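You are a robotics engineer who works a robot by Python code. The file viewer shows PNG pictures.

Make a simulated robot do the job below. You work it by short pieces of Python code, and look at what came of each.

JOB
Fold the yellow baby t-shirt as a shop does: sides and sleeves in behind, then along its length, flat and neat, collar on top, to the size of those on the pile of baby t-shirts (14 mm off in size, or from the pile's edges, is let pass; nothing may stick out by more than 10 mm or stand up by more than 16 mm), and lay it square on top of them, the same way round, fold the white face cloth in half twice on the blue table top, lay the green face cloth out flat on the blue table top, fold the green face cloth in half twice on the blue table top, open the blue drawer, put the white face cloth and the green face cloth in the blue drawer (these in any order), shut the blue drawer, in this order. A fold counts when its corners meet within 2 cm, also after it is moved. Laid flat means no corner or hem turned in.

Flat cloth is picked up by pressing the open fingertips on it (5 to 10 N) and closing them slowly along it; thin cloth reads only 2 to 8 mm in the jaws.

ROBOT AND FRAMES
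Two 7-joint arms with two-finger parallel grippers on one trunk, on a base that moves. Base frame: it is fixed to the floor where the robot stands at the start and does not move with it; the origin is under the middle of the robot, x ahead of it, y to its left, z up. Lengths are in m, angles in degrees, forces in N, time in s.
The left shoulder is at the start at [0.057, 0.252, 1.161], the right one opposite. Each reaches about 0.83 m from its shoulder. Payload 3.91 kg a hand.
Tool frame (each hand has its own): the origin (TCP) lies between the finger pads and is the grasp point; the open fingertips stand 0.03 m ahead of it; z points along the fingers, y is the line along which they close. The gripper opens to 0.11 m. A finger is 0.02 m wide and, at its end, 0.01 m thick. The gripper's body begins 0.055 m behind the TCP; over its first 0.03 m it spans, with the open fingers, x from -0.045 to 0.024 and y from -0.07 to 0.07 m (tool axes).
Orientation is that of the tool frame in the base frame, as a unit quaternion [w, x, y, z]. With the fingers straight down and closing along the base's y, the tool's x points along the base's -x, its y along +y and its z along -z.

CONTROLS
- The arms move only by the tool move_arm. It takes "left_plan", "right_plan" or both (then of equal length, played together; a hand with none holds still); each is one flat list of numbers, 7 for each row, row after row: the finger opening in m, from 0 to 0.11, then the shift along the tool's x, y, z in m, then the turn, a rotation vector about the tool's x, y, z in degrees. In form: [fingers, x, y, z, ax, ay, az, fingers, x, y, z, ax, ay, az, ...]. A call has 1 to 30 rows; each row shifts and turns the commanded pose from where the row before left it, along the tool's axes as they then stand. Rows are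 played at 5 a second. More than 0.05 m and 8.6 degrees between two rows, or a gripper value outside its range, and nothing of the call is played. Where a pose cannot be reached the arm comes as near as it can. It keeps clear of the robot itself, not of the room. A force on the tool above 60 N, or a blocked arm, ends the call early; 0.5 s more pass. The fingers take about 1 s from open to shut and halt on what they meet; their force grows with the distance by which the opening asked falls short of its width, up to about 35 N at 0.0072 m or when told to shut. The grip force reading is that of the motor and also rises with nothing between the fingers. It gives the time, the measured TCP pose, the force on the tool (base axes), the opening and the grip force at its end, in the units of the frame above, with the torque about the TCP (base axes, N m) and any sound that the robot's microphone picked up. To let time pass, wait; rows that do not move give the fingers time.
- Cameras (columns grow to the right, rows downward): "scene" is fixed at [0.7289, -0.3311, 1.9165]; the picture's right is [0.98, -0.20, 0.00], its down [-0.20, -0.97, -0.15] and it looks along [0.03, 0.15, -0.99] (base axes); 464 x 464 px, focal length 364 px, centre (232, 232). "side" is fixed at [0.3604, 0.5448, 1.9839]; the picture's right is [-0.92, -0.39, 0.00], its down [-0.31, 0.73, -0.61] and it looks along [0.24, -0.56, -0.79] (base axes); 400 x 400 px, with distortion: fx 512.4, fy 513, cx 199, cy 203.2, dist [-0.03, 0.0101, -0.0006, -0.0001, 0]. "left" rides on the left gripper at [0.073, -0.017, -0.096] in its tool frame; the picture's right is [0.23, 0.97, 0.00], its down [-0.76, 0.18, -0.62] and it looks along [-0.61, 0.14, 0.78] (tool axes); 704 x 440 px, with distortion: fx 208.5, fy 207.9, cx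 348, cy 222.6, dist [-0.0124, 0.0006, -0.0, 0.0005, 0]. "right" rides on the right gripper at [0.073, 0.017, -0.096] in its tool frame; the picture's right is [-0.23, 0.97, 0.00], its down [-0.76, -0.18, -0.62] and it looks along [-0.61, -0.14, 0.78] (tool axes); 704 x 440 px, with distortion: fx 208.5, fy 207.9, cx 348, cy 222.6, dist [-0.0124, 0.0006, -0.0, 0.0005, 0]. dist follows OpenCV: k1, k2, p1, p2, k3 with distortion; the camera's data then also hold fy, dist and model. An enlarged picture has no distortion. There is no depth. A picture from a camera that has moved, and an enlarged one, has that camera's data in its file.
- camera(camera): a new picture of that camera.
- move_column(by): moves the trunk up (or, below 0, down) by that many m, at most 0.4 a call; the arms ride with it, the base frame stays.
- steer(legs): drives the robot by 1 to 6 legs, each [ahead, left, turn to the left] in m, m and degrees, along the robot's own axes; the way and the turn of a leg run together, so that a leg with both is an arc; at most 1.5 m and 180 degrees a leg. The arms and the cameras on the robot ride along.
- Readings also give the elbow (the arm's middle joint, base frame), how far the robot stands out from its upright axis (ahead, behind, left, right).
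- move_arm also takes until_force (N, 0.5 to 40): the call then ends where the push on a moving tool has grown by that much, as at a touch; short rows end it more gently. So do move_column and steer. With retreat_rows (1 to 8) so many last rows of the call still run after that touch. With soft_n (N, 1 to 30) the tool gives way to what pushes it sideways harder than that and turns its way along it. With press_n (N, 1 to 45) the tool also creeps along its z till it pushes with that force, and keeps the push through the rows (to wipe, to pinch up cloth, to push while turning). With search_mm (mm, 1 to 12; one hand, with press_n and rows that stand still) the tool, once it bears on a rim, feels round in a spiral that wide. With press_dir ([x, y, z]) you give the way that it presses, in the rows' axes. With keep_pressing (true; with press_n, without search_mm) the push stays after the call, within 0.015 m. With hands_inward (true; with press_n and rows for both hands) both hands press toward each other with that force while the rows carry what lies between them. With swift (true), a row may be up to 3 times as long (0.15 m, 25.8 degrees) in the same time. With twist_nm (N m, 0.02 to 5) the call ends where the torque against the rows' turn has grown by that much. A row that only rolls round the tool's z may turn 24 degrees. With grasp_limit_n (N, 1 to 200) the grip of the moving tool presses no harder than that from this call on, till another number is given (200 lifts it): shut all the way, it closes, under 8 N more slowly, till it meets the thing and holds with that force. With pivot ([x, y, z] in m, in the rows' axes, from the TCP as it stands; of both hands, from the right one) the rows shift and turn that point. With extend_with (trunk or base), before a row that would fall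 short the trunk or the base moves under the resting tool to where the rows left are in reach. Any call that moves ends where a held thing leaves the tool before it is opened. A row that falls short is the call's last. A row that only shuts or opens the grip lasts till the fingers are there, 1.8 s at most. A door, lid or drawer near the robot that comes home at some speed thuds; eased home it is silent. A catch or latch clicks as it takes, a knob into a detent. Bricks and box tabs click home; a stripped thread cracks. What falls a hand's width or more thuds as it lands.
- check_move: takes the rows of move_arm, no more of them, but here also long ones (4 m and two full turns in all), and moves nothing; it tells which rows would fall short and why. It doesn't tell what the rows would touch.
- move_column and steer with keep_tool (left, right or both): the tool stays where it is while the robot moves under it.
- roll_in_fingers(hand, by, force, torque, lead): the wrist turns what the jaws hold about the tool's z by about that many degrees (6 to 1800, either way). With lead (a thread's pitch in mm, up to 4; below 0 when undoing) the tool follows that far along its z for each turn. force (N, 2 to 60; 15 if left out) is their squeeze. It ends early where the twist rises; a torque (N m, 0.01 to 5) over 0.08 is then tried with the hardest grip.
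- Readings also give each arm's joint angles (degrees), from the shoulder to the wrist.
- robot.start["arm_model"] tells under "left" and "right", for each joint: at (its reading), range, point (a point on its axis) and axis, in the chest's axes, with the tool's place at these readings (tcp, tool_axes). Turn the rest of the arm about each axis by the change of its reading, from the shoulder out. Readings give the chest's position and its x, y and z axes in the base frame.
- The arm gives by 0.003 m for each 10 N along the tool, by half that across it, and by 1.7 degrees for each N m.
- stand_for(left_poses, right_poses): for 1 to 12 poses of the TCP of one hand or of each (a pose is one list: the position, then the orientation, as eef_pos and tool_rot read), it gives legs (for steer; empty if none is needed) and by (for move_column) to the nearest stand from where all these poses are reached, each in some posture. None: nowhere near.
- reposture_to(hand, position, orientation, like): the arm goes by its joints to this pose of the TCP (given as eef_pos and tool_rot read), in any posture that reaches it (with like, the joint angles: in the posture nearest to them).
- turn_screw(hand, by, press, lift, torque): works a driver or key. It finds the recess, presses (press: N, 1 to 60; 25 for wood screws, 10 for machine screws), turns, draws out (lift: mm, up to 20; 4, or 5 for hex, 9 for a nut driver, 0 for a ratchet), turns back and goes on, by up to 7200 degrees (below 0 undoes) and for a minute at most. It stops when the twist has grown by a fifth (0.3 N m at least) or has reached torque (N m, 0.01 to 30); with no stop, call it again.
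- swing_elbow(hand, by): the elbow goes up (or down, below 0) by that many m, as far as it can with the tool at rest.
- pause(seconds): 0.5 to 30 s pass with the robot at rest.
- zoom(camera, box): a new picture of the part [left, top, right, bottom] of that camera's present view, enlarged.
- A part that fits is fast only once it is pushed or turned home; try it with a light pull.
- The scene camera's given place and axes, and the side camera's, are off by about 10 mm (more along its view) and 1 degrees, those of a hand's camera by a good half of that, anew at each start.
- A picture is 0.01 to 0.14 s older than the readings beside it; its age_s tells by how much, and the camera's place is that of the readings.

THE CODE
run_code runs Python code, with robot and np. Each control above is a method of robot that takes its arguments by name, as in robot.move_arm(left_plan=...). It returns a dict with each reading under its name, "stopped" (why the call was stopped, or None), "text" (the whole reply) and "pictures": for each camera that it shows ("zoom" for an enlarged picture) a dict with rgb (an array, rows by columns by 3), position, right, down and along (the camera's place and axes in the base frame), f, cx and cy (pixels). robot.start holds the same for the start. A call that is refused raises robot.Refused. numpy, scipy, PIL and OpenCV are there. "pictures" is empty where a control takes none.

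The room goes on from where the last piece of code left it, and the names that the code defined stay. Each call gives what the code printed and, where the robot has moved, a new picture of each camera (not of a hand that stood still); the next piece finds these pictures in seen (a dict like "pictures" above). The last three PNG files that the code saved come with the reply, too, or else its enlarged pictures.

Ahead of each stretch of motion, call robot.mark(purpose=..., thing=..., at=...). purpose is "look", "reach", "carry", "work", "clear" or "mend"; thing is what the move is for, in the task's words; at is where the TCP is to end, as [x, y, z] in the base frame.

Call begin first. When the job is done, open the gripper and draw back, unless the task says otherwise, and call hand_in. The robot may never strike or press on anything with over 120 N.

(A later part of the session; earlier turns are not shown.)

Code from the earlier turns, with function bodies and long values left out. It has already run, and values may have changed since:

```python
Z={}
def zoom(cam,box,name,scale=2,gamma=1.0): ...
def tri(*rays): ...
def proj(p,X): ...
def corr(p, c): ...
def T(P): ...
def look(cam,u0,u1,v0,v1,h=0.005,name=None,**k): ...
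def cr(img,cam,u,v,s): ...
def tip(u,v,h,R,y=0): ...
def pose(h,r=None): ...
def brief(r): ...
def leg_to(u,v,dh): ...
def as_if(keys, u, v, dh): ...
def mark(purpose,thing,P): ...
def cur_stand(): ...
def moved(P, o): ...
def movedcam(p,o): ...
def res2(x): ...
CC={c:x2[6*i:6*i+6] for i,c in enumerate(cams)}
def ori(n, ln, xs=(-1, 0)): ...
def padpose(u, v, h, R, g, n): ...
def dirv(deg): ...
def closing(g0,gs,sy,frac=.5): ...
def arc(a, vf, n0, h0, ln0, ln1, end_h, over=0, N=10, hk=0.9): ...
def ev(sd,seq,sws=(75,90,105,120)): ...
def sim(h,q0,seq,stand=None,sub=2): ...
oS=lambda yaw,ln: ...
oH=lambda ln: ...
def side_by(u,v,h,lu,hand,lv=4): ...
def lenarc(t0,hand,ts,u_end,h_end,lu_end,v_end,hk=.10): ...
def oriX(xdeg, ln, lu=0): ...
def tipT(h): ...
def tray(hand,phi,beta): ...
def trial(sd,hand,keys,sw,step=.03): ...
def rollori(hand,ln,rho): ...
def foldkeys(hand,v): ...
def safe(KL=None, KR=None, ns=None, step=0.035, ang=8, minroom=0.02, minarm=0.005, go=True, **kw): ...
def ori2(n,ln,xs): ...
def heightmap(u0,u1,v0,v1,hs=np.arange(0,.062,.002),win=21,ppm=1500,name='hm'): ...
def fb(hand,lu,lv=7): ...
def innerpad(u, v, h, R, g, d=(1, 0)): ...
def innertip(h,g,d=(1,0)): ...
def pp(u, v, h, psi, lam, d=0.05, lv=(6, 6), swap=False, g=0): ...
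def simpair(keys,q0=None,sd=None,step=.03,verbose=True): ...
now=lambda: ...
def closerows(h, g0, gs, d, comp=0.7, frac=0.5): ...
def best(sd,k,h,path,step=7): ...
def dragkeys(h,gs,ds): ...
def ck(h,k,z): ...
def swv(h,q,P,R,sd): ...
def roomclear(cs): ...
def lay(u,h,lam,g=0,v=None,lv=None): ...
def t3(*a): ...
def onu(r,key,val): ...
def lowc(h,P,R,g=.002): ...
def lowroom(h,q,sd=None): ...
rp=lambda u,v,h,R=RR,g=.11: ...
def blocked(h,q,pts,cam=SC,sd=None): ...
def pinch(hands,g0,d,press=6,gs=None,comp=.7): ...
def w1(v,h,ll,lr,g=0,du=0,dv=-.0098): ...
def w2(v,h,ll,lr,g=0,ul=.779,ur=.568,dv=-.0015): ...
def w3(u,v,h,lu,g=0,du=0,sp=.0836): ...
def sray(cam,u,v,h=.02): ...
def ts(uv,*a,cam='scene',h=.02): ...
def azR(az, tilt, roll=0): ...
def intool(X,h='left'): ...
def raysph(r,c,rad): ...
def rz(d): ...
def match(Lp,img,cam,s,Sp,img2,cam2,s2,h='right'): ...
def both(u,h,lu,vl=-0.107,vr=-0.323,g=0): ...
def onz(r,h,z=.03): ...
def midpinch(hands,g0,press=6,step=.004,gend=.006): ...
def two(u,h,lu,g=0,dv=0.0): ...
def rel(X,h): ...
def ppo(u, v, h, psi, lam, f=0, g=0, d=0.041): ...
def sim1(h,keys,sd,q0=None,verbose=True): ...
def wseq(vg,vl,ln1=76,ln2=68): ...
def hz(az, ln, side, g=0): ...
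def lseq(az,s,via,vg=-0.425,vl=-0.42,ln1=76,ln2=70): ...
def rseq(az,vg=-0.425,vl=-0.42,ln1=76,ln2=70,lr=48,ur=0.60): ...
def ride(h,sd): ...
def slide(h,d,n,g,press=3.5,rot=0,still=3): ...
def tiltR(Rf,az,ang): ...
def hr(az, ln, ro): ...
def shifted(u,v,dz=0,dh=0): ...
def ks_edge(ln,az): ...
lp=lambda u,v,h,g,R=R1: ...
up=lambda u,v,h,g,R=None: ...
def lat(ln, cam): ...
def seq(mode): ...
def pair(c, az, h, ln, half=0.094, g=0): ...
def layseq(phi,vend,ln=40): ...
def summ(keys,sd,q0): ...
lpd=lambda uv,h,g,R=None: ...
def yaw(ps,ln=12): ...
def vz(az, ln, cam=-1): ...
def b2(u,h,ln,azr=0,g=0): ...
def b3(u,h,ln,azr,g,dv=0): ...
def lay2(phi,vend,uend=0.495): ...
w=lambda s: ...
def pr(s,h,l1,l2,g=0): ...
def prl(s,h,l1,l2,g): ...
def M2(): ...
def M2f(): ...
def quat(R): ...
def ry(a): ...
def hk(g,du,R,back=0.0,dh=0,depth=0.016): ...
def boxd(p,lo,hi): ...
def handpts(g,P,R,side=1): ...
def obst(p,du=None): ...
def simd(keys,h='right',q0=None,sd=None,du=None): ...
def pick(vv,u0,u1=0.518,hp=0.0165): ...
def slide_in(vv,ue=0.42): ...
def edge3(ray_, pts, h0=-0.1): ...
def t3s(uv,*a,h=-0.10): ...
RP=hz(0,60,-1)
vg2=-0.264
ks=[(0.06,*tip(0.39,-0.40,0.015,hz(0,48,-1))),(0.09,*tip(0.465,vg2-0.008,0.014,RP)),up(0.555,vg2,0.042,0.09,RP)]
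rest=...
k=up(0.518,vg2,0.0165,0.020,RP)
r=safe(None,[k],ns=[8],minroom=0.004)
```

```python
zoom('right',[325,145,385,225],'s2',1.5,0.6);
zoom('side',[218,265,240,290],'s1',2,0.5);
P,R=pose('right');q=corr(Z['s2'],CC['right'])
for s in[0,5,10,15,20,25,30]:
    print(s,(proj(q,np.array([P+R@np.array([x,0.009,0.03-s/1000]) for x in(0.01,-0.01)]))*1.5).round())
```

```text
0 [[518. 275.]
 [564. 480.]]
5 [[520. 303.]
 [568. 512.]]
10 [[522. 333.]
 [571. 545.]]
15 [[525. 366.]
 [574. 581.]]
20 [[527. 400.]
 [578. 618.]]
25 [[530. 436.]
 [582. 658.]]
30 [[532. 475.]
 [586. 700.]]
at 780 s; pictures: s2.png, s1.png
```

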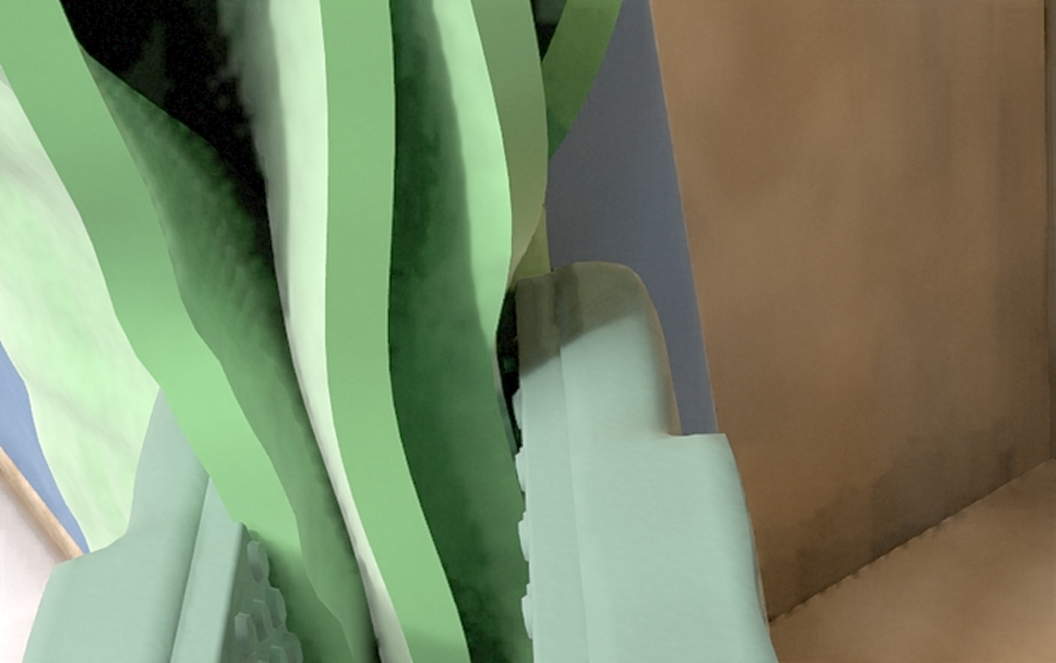

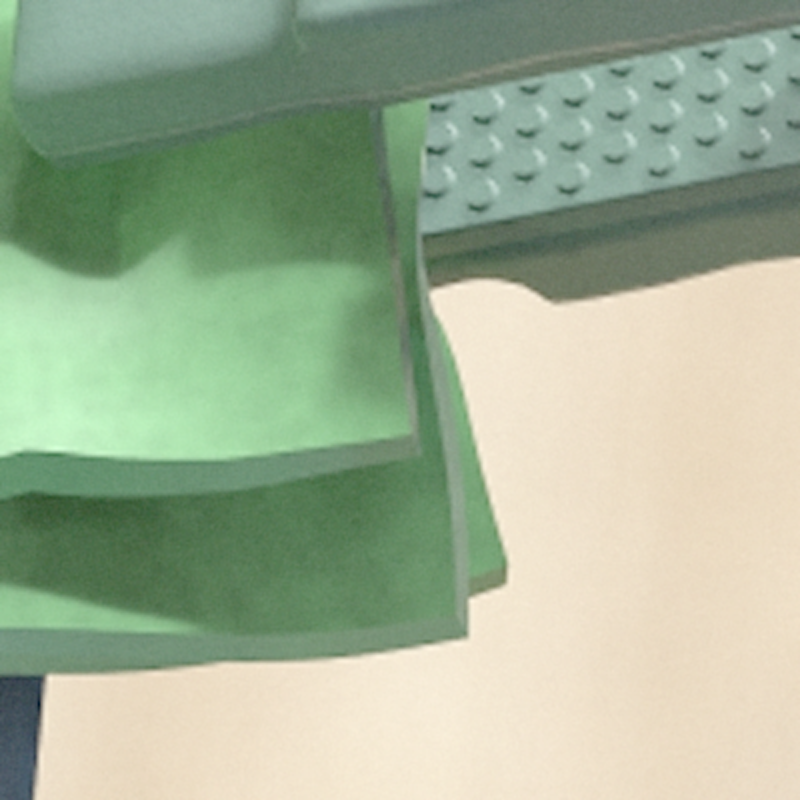

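```python
RP2=hz(0,74,-1)
ks=[up(0.518,vg2,0.0165,0.045,hz(0,62,-1)),up(0.5175,vg2,0.0165,0.045,RP2)]
simd([now()[1]]+ks+[up(0.5175,vg2,0.0165,0.012,RP2)])
mark('mend','green face cloth',ks[-1][1])
r=safe(None,ks,ns=[3,3],minroom=0.004)
zoom('right',[250,60,450,280],'s2',1.5,0.7);
zoom('side',[200,255,245,300],'s1',2,0.6);
```

```text
1 err 0.000 body [0.121 0.058 0.301 0.093 0.091 0.167] fing [0.193 0.091 0.38  0.086 0.015 0.23 ] wrist 0.098 room 0.137 torso 0.136 [ 43  39 -76 101 -28 -60   3]
2 err 0.000 body [0.097 0.056 0.297 0.069 0.088 0.147] fing [0.193 0.091 0.38  0.081 0.011 0.229] wrist 0.054 room 0.141 torso 0.129 [ 39  36 -76  94 -49 -59  16]
3 err 0.000 body [0.101 0.056 0.297 0.074 0.088 0.152] fing [0.202 0.093 0.38  0.095 0.005 0.237] wrist 0.059 room 0.147 torso 0.129 [ 40  37 -75  97 -47 -60  13]
hand room 0.085 rows 6 room 0.080 arm 0.255 every row is in reach OK
left tip [0.4325 0.0365 0.1405] z [ 0.41 -0.15 -0.9 ] x [0.34 0.94 0.  ] open 0.0305 grip 0.1 F [-0.9 -1.3  0.4] 
    q [90.4, 40.9, -95.9, 125.8, 47.8, -74.6, -18.8] elb [0.294 0.371 0.379]
right tip [ 0.5114 -0.2634 -0.0037] z [ 0.96  0.   -0.28] x [ 0. -1. -0.] open 0.0448 grip 0.4 F [ 0.6 -0.3  0.6] 
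    q [38.5, 36.3, -75.3, 94.7, -48.6, -58.7, 15.0] elb [ 0.156 -0.502  0.191]
t 782.0 stopped None stand [ 0.003 -0.077] -0.1 chest [ 0.013 -0.076  0.454] [-0.483, 0.031]
["right joints allow a turn about the tool's z of: [230.0, -230.0]", 'stops so far: 3']
at 782 s; pictures: scene, right, side, s2.png, s1.png
```

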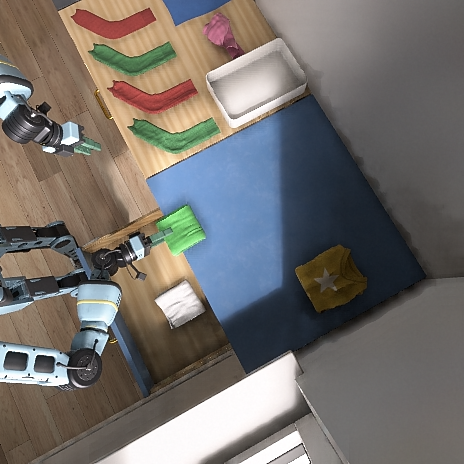

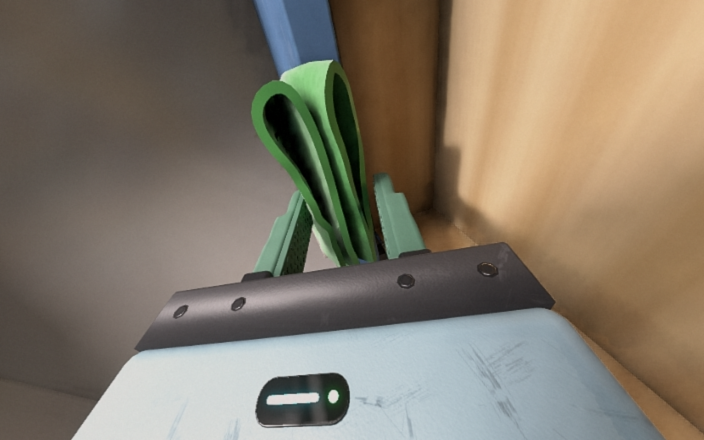

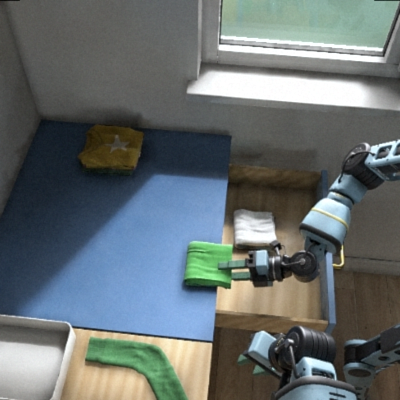

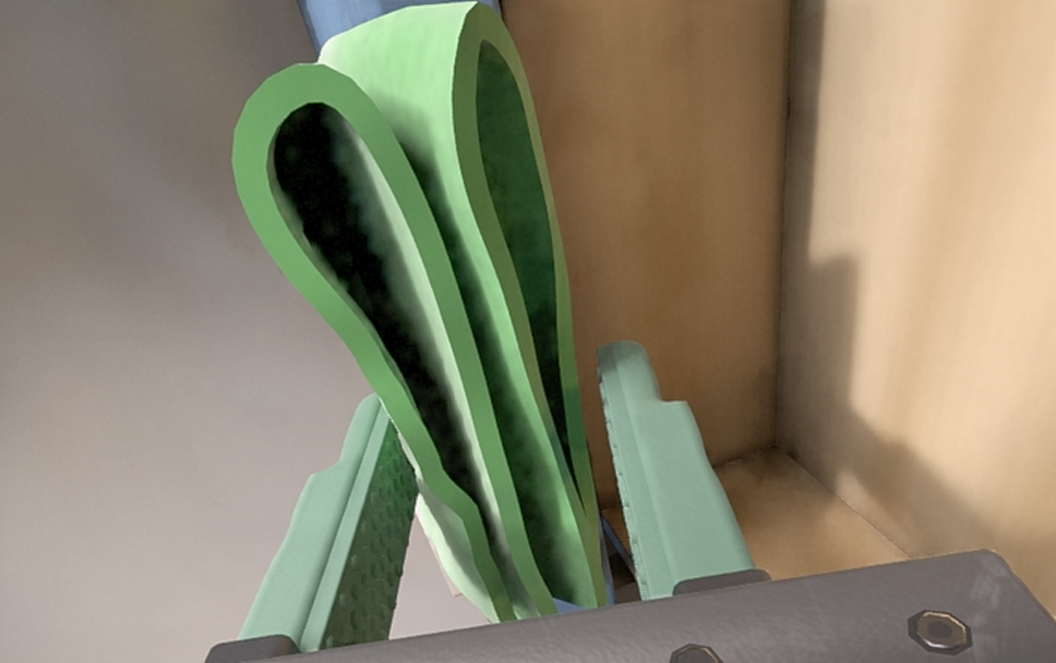

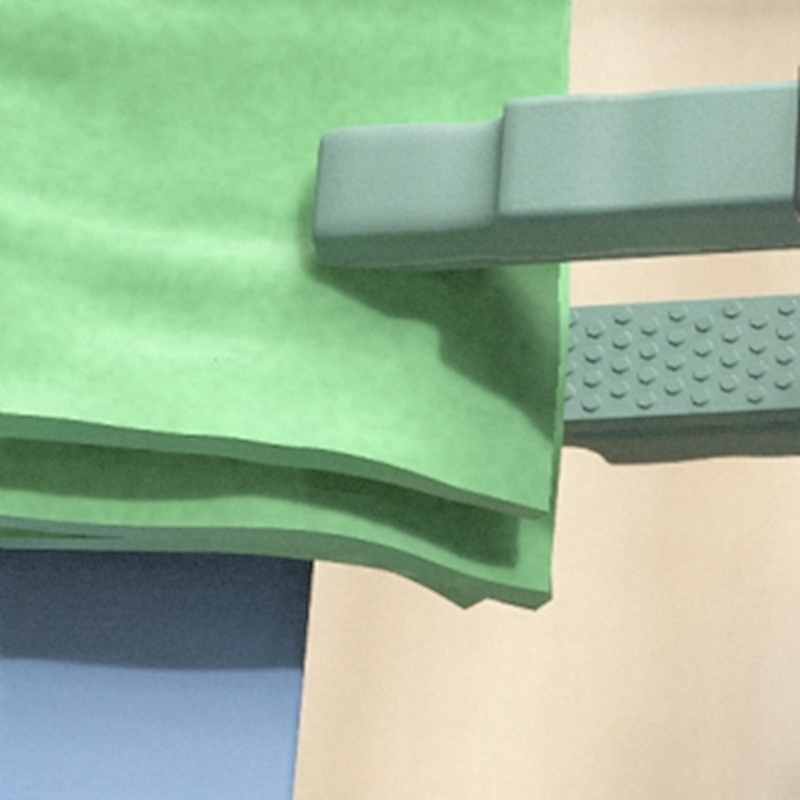

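```python
ks=[up(0.5175,vg2,0.0165,0.045,hz(0,83,-1)),up(0.517,vg2,0.0165,0.028,hz(0,78,-1)),up(0.516,vg2,0.0165,0.014,hz(0,70,-1))]
for k in ks: print('lower tip',T(k[1]+k[2]@np.array([0,k[0]/2,0.03])).round(4))
simd([now()[1]]+ks)
kc=(0,ks[-1][1],ks[-1][2])
mark('reach','green face cloth',kc[1])
r=safe(None,ks+[kc,kc],ns=[2,4,4,1,1],minroom=0.004)
zoom('right',[250,60,450,280],'s2',1.5,0.7);
zoom('side',[200,255,245,300],'s1',2,0.6);
look('scene',0.45,0.65,-0.37,-0.17,h=0.015,name='top');
```

```text
lower tip [ 0.512  -0.264  -0.0282]
lower tip [ 0.5112 -0.264  -0.0109]
lower tip [ 0.5112 -0.264   0.0033]
1 err 0.000 body [0.095 0.056 0.295 0.053 0.086 0.136] fing [0.2   0.091 0.38  0.078 0.005 0.232] wrist 0.028 room 0.157 torso 0.121 [ 37  33 -76  87 -64 -61  26]
2 err 0.000 body [0.095 0.056 0.296 0.06  0.086 0.14 ] fing [0.204 0.091 0.38  0.086 0.005 0.236] wrist 0.037 room 0.155 torso 0.124 [ 38  35 -75  93 -55 -59  19]
3 err 0.000 body [0.104 0.056 0.298 0.08  0.089 0.156] fing [0.205 0.095 0.381 0.105 0.005 0.242] wrist 0.065 room 0.143 torso 0.130 [ 40  38 -74  99 -41 -59   8]
hand room 0.082 rows 12 room 0.078 arm 0.258 every row is in reach OK
left tip [0.4325 0.0365 0.1404] z [ 0.41 -0.15 -0.9 ] x [0.34 0.94 0.  ] open 0.0305 grip 0.1 F [-0.8 -1.   0.3] 
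    q [90.3, 40.9, -95.9, 125.8, 47.7, -74.6, -18.8] elb [0.294 0.371 0.379]
right tip [ 0.5136 -0.2638  0.0096] z [ 0.94 -0.   -0.33] x [ 0. -1.  0.] open 0.0098 grip 34.1 F [ 0.9 -0.1  1. ] 
    q [39.2, 37.8, -73.4, 99.1, -41.4, -58.8, 8.6] elb [ 0.158 -0.509  0.197]
t 785.3 stopped None stand [ 0.003 -0.077] -0.1 chest [ 0.013 -0.076  0.454] [-0.483, 0.031]
["right joints allow a turn about the tool's z of: [240.0, -220.0]", 'stops so far: 3']
at 785 s; pictures: scene, right, side, s2.png, s1.png, top.png
```

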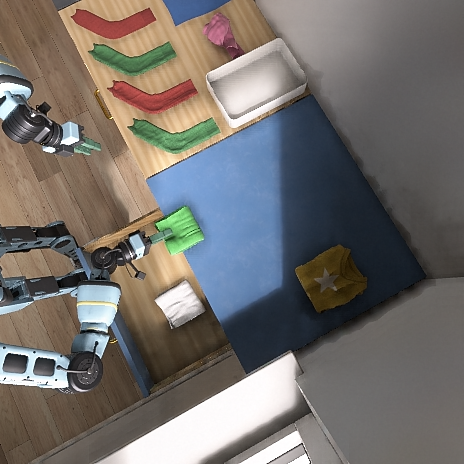

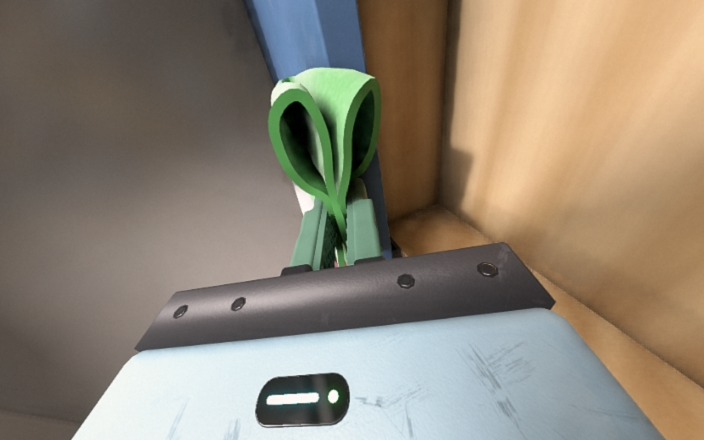

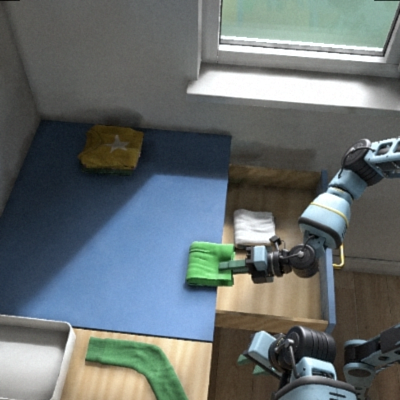

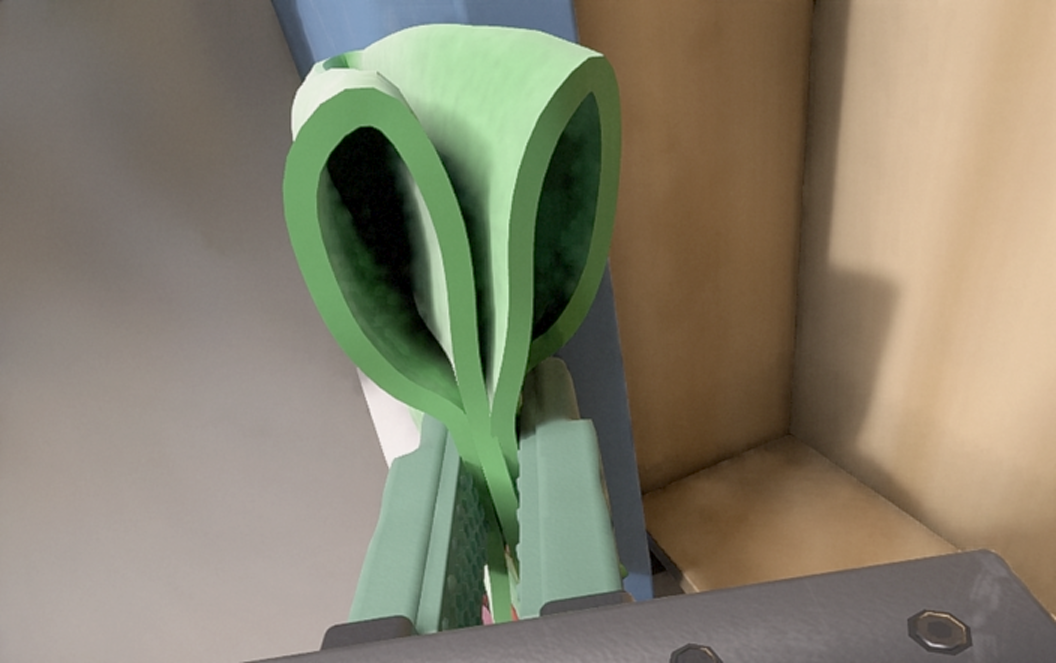

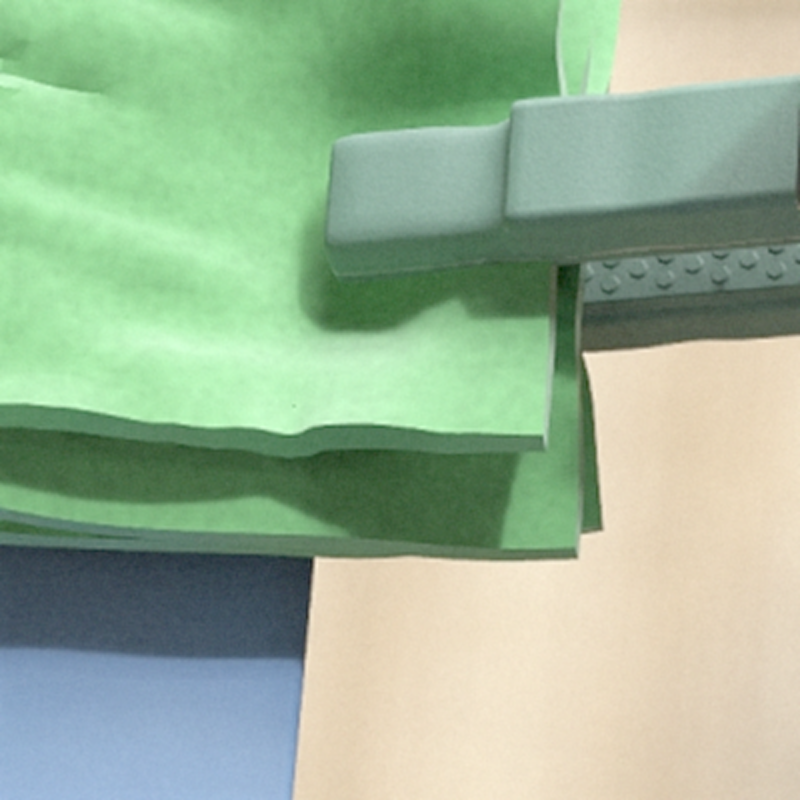

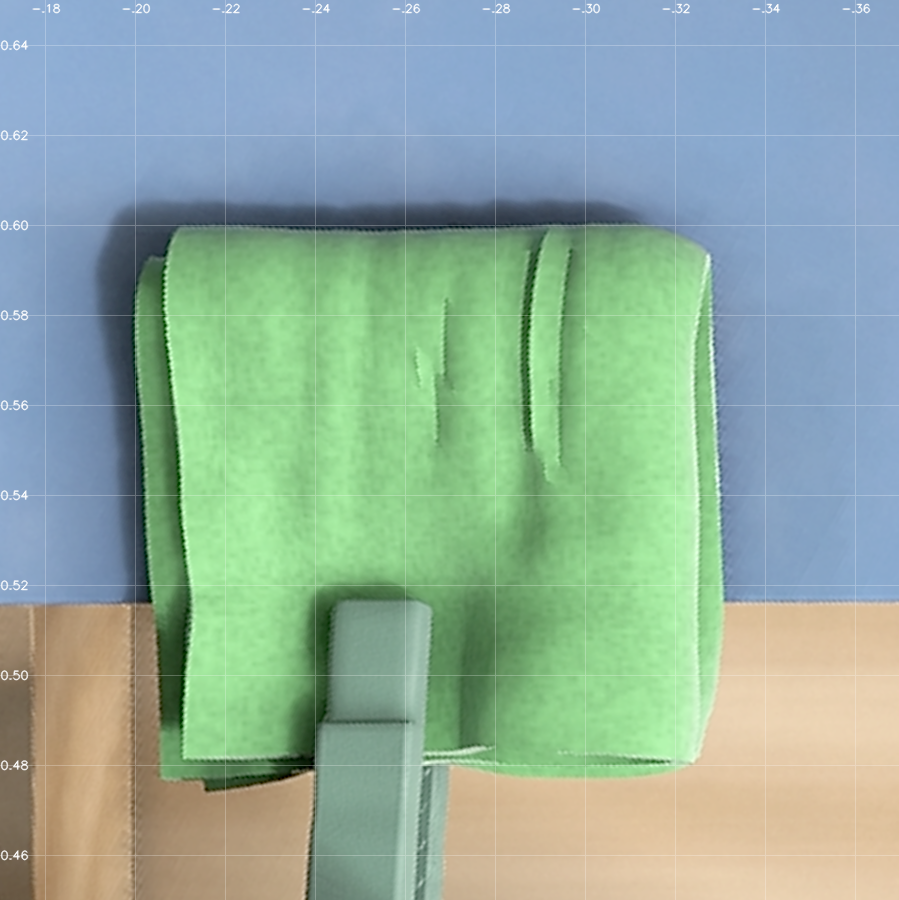

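```python
ks=[(0,*tip(0.495,vg2,0.050,hz(0,68,-1))),(0,*tip(0.464,vg2,0.078,hz(0,66,-1))),(0,*tip(0.460,vg2,0.03,hz(0,67,-1))),(0,*tip(0.474,vg2,-0.028,hz(0,68,-1)))]
lay=[(0,*tip(0.472,vg2,-0.043,hz(0,66.5,-1))),(0,*tip(0.450,vg2,-0.056,hz(0,63,-1))),(0,*tip(0.434,vg2,-0.066,hz(0,60,-1)))]
simd([now()[1]]+ks+lay)
mark('carry','green face cloth into the blue drawer',lay[-1][1])
r=safe(None,ks,ns=[3,3,3,4],minroom=0.004)
zoom('right',[250,40,470,260],'s2',1.5,0.7);
zoom('side',[200,240,270,310],'s1',2,0.6);
look('scene',0.40,0.56,-0.35,-0.19,h=-0.04,name='top');
```

```text
1 err 0.000 body [0.117 0.06  0.302 0.1   0.098 0.169] fing [0.209 0.104 0.383 0.127 0.013 0.251] wrist 0.088 room 0.124 torso 0.135 [ 40  42 -73 111 -34 -64   1]
2 err 0.000 body [0.136 0.086 0.314 0.143 0.132 0.18 ] fing [0.2   0.127 0.39  0.166 0.057 0.249] wrist 0.122 room 0.110 torso 0.145 [ 39  45 -73 121 -30 -70  -3]
3 err 0.000 body [0.097 0.069 0.306 0.117 0.148 0.143] fing [0.17  0.11  0.385 0.139 0.063 0.216] wrist 0.090 room 0.110 torso 0.145 [ 36  43 -74 112 -38 -66   4]
4 err 0.000 body [0.064 0.056 0.296 0.057 0.114 0.12 ] fing [0.165 0.091 0.38  0.081 0.038 0.204] wrist 0.036 room 0.123 torso 0.132 [ 35  38 -75  98 -45 -60  12]
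5 err 0.000 body [0.059 0.056 0.295 0.045 0.109 0.115] fing [0.165 0.091 0.38  0.066 0.039 0.2  ] wrist 0.028 room 0.147 torso 0.130 [ 35  37 -76  96 -44 -59  13]
6 err 0.000 body [0.041 0.056 0.295 0.038 0.11  0.095] fing [0.144 0.091 0.38  0.053 0.047 0.179] wrist 0.020 room 0.144 torso 0.131 [ 33  38 -76  98 -42 -60  11]
7 err 0.000 body [0.03  0.056 0.295 0.034 0.122 0.082] fing [0.129 0.091 0.38  0.043 0.074 0.165] wrist 0.017 room 0.141 torso 0.133 [ 32  38 -77  99 -39 -60  10]
hand room 0.097 rows 13 room 0.094 arm 0.249 every row is in reach OK
left tip [0.4325 0.0365 0.1405] z [ 0.41 -0.15 -0.9 ] x [0.34 0.94 0.  ] open 0.0305 grip 0.0 F [-0.8 -1.1  0.6] 
    q [90.4, 40.9, -95.9, 125.8, 47.8, -74.7, -18.8] elb [0.294 0.371 0.379]
right tip [ 0.474  -0.2648 -0.0284] z [ 0.92 -0.   -0.39] x [-0. -1.  0.] open 0.0098 grip 33.4 F [ 0.4 -0.   0.2] 
    q [35.3, 38.0, -75.6, 98.6, -43.8, -60.0, 11.4] elb [ 0.139 -0.51   0.189]
t 788.4 stopped None stand [ 0.003 -0.077] -0.1 chest [ 0.013 -0.076  0.454] [-0.483, 0.031]
["right joints allow a turn about the tool's z of: [240.0, -220.0]", 'stops so far: 3']
at 789 s; pictures: scene, right, side, s2.png, s1.png, top.png
```

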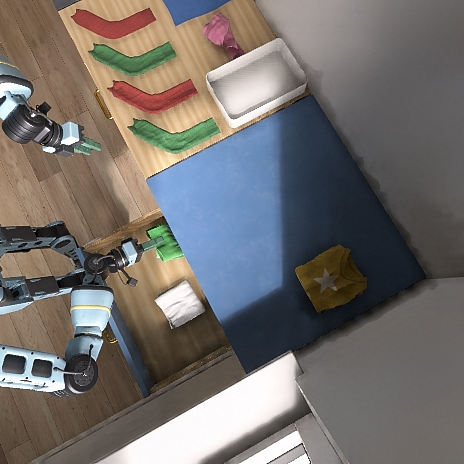

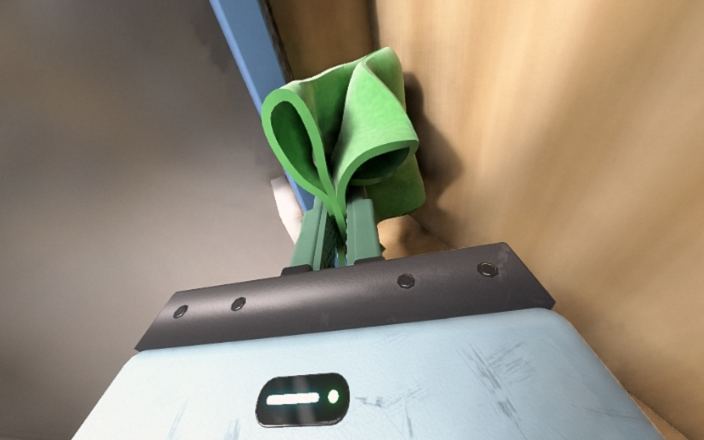

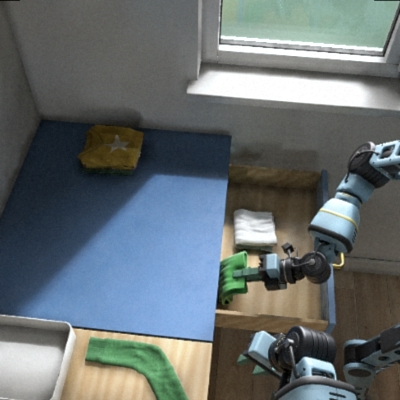

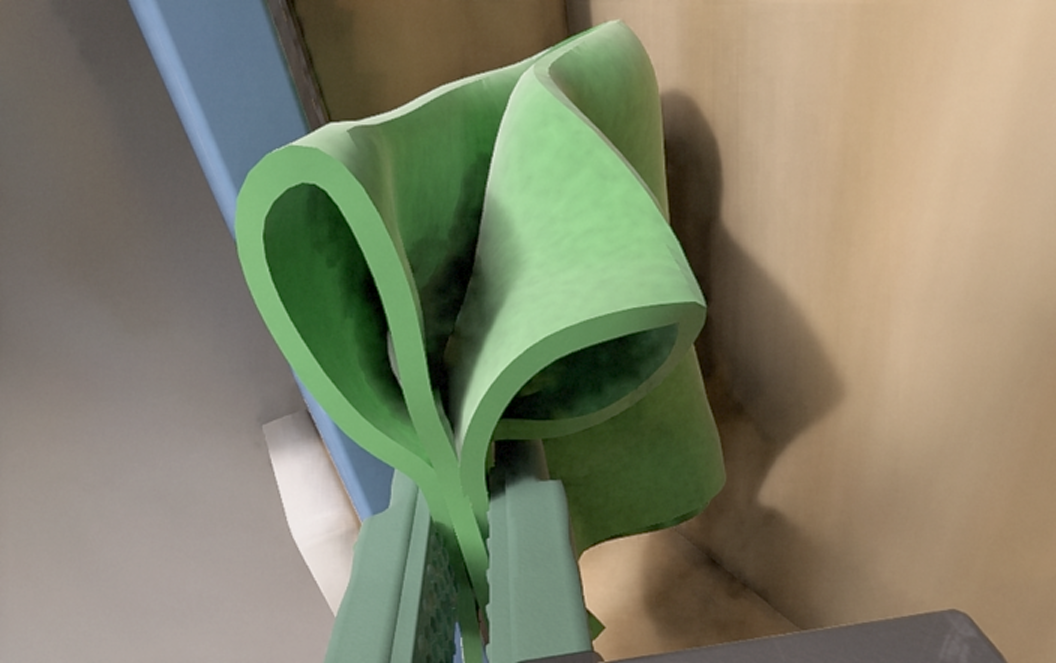

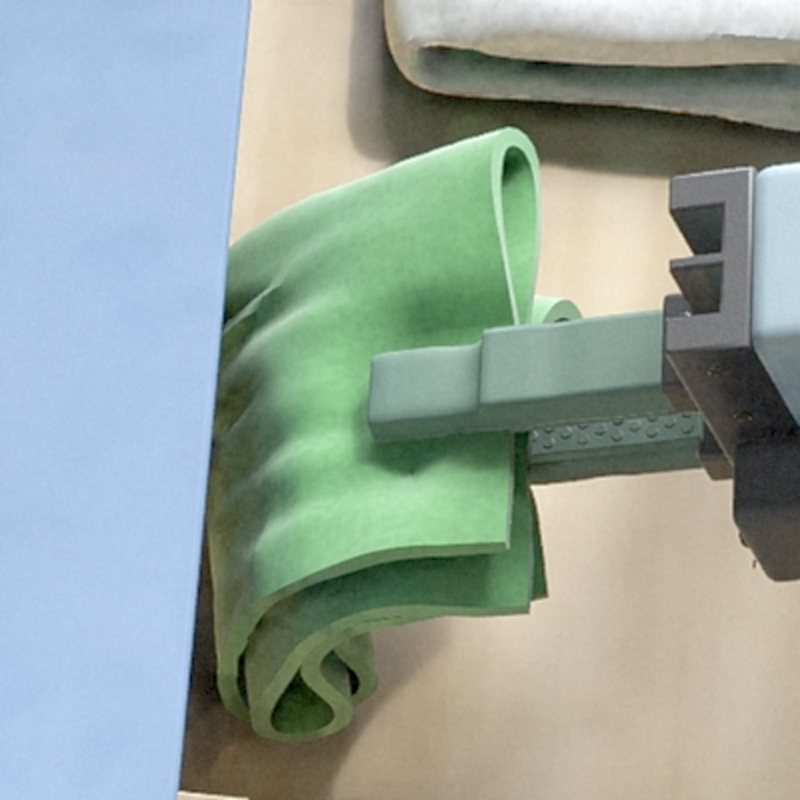

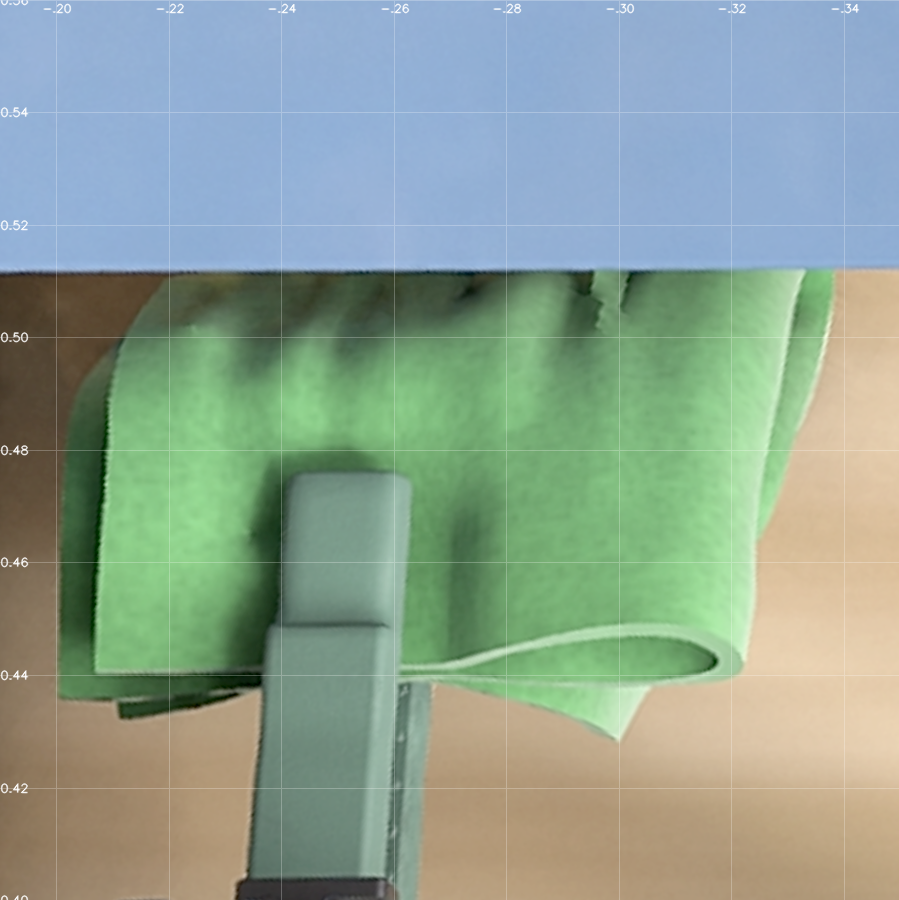

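```python
lay=[(0,*tip(0.470,vg2,-0.040,hz(0,66.5,-1))),(0,*tip(0.450,vg2+0.004,-0.054,hz(0,63,-1))),(0,*tip(0.434,vg2+0.010,-0.067,hz(0,59.5,-1)))]
simd([now()[1]]+lay)
r=safe(None,lay,ns=[2,3,3],minroom=0.004)
zoom('right',[250,40,470,260],'s2',1.5,0.7);
zoom('side',[205,240,280,315],'s1',2,0.6);
look('scene',0.37,0.53,-0.35,-0.17,h=-0.08,name='top');
```

```text
1 err 0.000 body [0.058 0.056 0.295 0.048 0.112 0.114] fing [0.163 0.091 0.379 0.069 0.039 0.199] wrist 0.030 room 0.145 torso 0.131 [ 35  37 -76  97 -44 -59  12]
2 err 0.000 body [0.042 0.052 0.296 0.04  0.113 0.097] fing [0.144 0.087 0.381 0.055 0.048 0.181] wrist 0.022 room 0.146 torso 0.131 [ 34  37 -77  98 -42 -60  11]
3 err 0.000 body [0.031 0.046 0.302 0.034 0.122 0.087] fing [0.129 0.081 0.387 0.042 0.074 0.169] wrist 0.018 room 0.147 torso 0.130 [ 33  37 -77  99 -38 -61   9]
hand room 0.108 rows 8 room 0.111 arm 0.271 every row is in reach OK
left tip [0.4325 0.0365 0.1404] z [ 0.41 -0.15 -0.9 ] x [0.34 0.94 0.  ] open 0.0305 grip 0.1 F [-0.8 -1.1  0.2] 
    q [90.4, 40.9, -95.9, 125.8, 47.8, -74.7, -18.8] elb [0.294 0.371 0.379]
right tip [ 0.4341 -0.2538 -0.0668] z [ 0.86 -0.   -0.5 ] x [-0. -1. -0.] open 0.0098 grip 33.2 F [0.6 0.1 0. ] 
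    q [33.1, 37.0, -77.6, 98.8, -38.7, -61.2, 9.6] elb [ 0.128 -0.505  0.181]
t 790.7 stopped None stand [ 0.003 -0.077] -0.1 chest [ 0.013 -0.076  0.454] [-0.483, 0.031]
["right joints allow a turn about the tool's z of: [230.0, -220.0]", 'stops so far: 3']
at 791 s; pictures: scene, right, side, s2.png, s1.png, top.png
```

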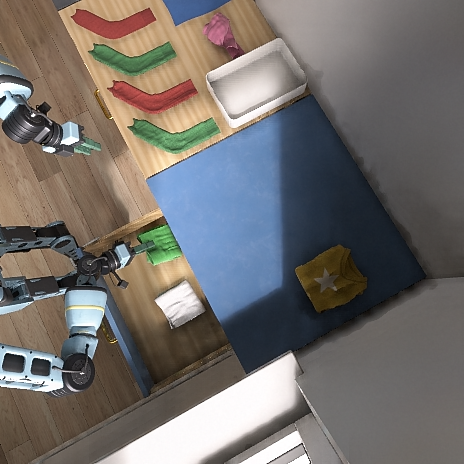

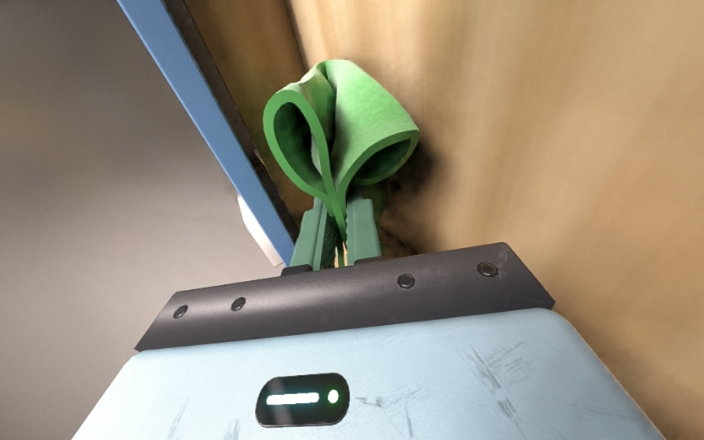

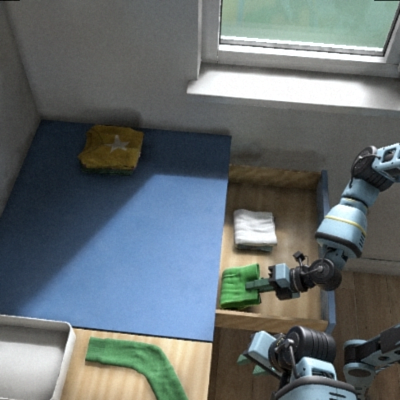

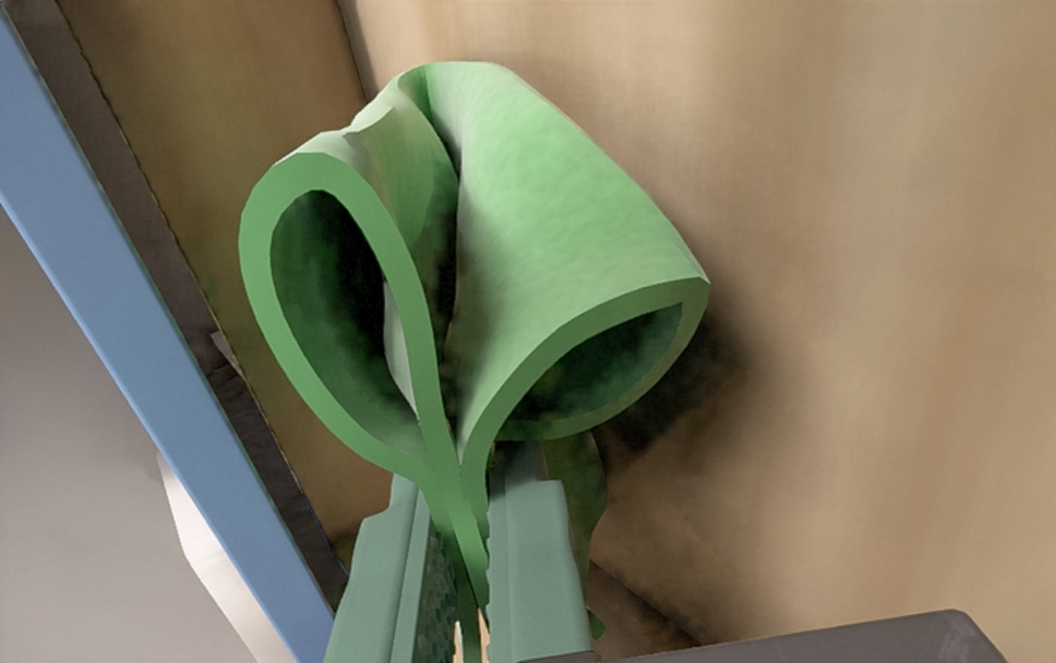

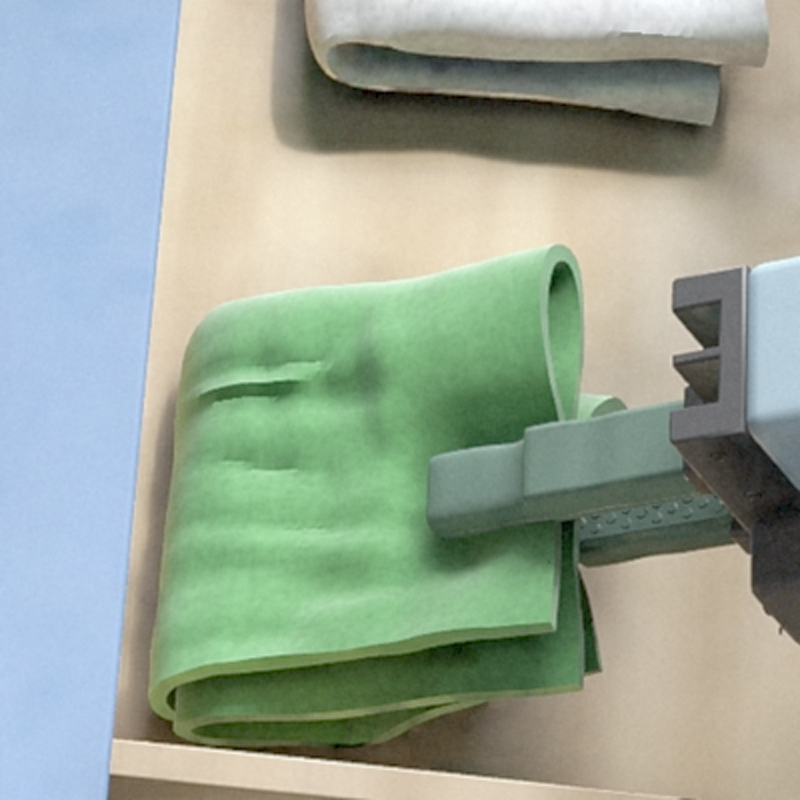

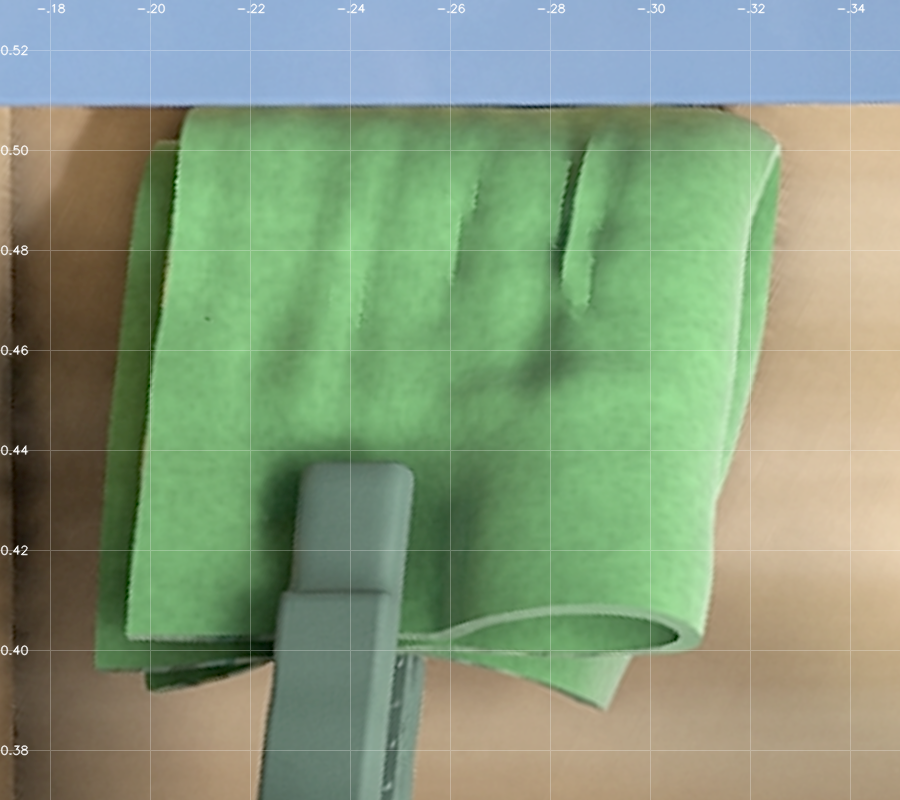

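```python
print('low tube end',ts((0.388,-0.291),('s2','right',708,283,1.5),cam='scene',h=-0.08) if 0 else tri(sray('scene',0.388,-0.291,-0.08),cr('s2','right',708,283,1.5)))
X,e=tri(sray('scene',0.388,-0.291,-0.08),cr('s2','right',708,283,1.5));print(T(X))
P,R=pose('right');lt=T(P+R@np.array([0,0.0049,0.03]));print('lower pad tip',lt)
vg3=lt[1]
R2_=hz(0,59,-1)
ks=[lp(lt[0],vg3,lt[2],0.038,R2_)]
down=[lp(0.418,vg3+0.002,-0.086,0.04,hz(0,53,-1)),lp(0.405,vg3+0.003,-0.101,0.04,hz(0,47,-1)),lp(0.375,vg3+0.003,-0.102,0.04,hz(0,41,-1)),lp(0.359,vg3,-0.082,0.04,hz(0,39,-1))]
simd([now()[1]]+ks+down)
mark('carry','green face cloth into the blue drawer',down[1][1])
r=safe(None,ks,ns=[5],minroom=0.004)
zoom('right',[250,40,470,260],'s2',1.5,0.7);
zoom('side',[205,240,280,315],'s1',2,0.6);
look('scene',0.37,0.53,-0.35,-0.17,h=-0.08,name='top');
```

```text
low tube end (array([ 0.454 , -0.1666,  0.6896]), [np.float64(0.0017792618402268103), np.float64(0.0017792618402266715)])
[ 0.3865 -0.2907 -0.0912]
lower pad tip [ 0.4316 -0.2537 -0.0711]
1 err 0.000 body [0.042 0.046 0.305 0.043 0.122 0.095] fing [0.127 0.081 0.39  0.038 0.06  0.167] wrist 0.029 room 0.144 torso 0.132 [ 34  38 -77 101 -35 -62   7]
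2 err 0.000 body [0.047 0.044 0.306 0.043 0.118 0.094] fing [0.117 0.079 0.391 0.024 0.064 0.158] wrist 0.038 room 0.144 torso 0.132 [ 35  38 -77 102 -28 -62   3]
3 err 0.000 body [0.043 0.043 0.308 0.038 0.114 0.09 ] fing [0.107 0.078 0.393 0.01  0.079 0.15 ] wrist 0.038 room 0.145 torso 0.132 [ 36  38 -78 101 -21 -62   0]
4 err 0.000 body [0.026 0.042 0.309 0.041 0.119 0.085] fing [0.082 0.077 0.393 0.009 0.094 0.13 ] wrist 0.043 room 0.137 torso 0.133 [ 35  39 -78 106 -14 -65  -3]
5 err 0.000 body [0.023 0.043 0.308 0.051 0.136 0.085] fing [0.068 0.078 0.39  0.012 0.117 0.123] wrist 0.054 room 0.125 torso 0.137 [ 36  42 -78 112 -11 -68  -5]
hand room 0.123 rows 5 room 0.135 arm 0.267 every row is in reach OK
left tip [0.4325 0.0365 0.1404] z [ 0.41 -0.15 -0.9 ] x [0.34 0.94 0.  ] open 0.0305 grip 0.0 F [-1.1 -1.3  0.2] 
    q [90.4, 40.9, -95.9, 125.8, 47.8, -74.7, -18.8] elb [0.294 0.371 0.379]
right tip [ 0.4413 -0.2536 -0.055 ] z [ 0.86  0.01 -0.52] x [ 0.01 -1.   -0.  ] open 0.0381 grip 0.7 F [ 0.4 -0.1 -0.2] 
    q [34.3, 37.9, -77.0, 101.0, -35.5, -61.2, 6.9] elb [ 0.135 -0.51   0.186]
t 792.3 stopped None stand [ 0.003 -0.077] -0.1 chest [ 0.013 -0.076  0.454] [-0.483, 0.031]
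["right joints allow a turn about the tool's z of: [230.0, -220.0]", 'stops so far: 3']
at 792 s; pictures: scene, right, side, s2.png, s1.png, top.png
```

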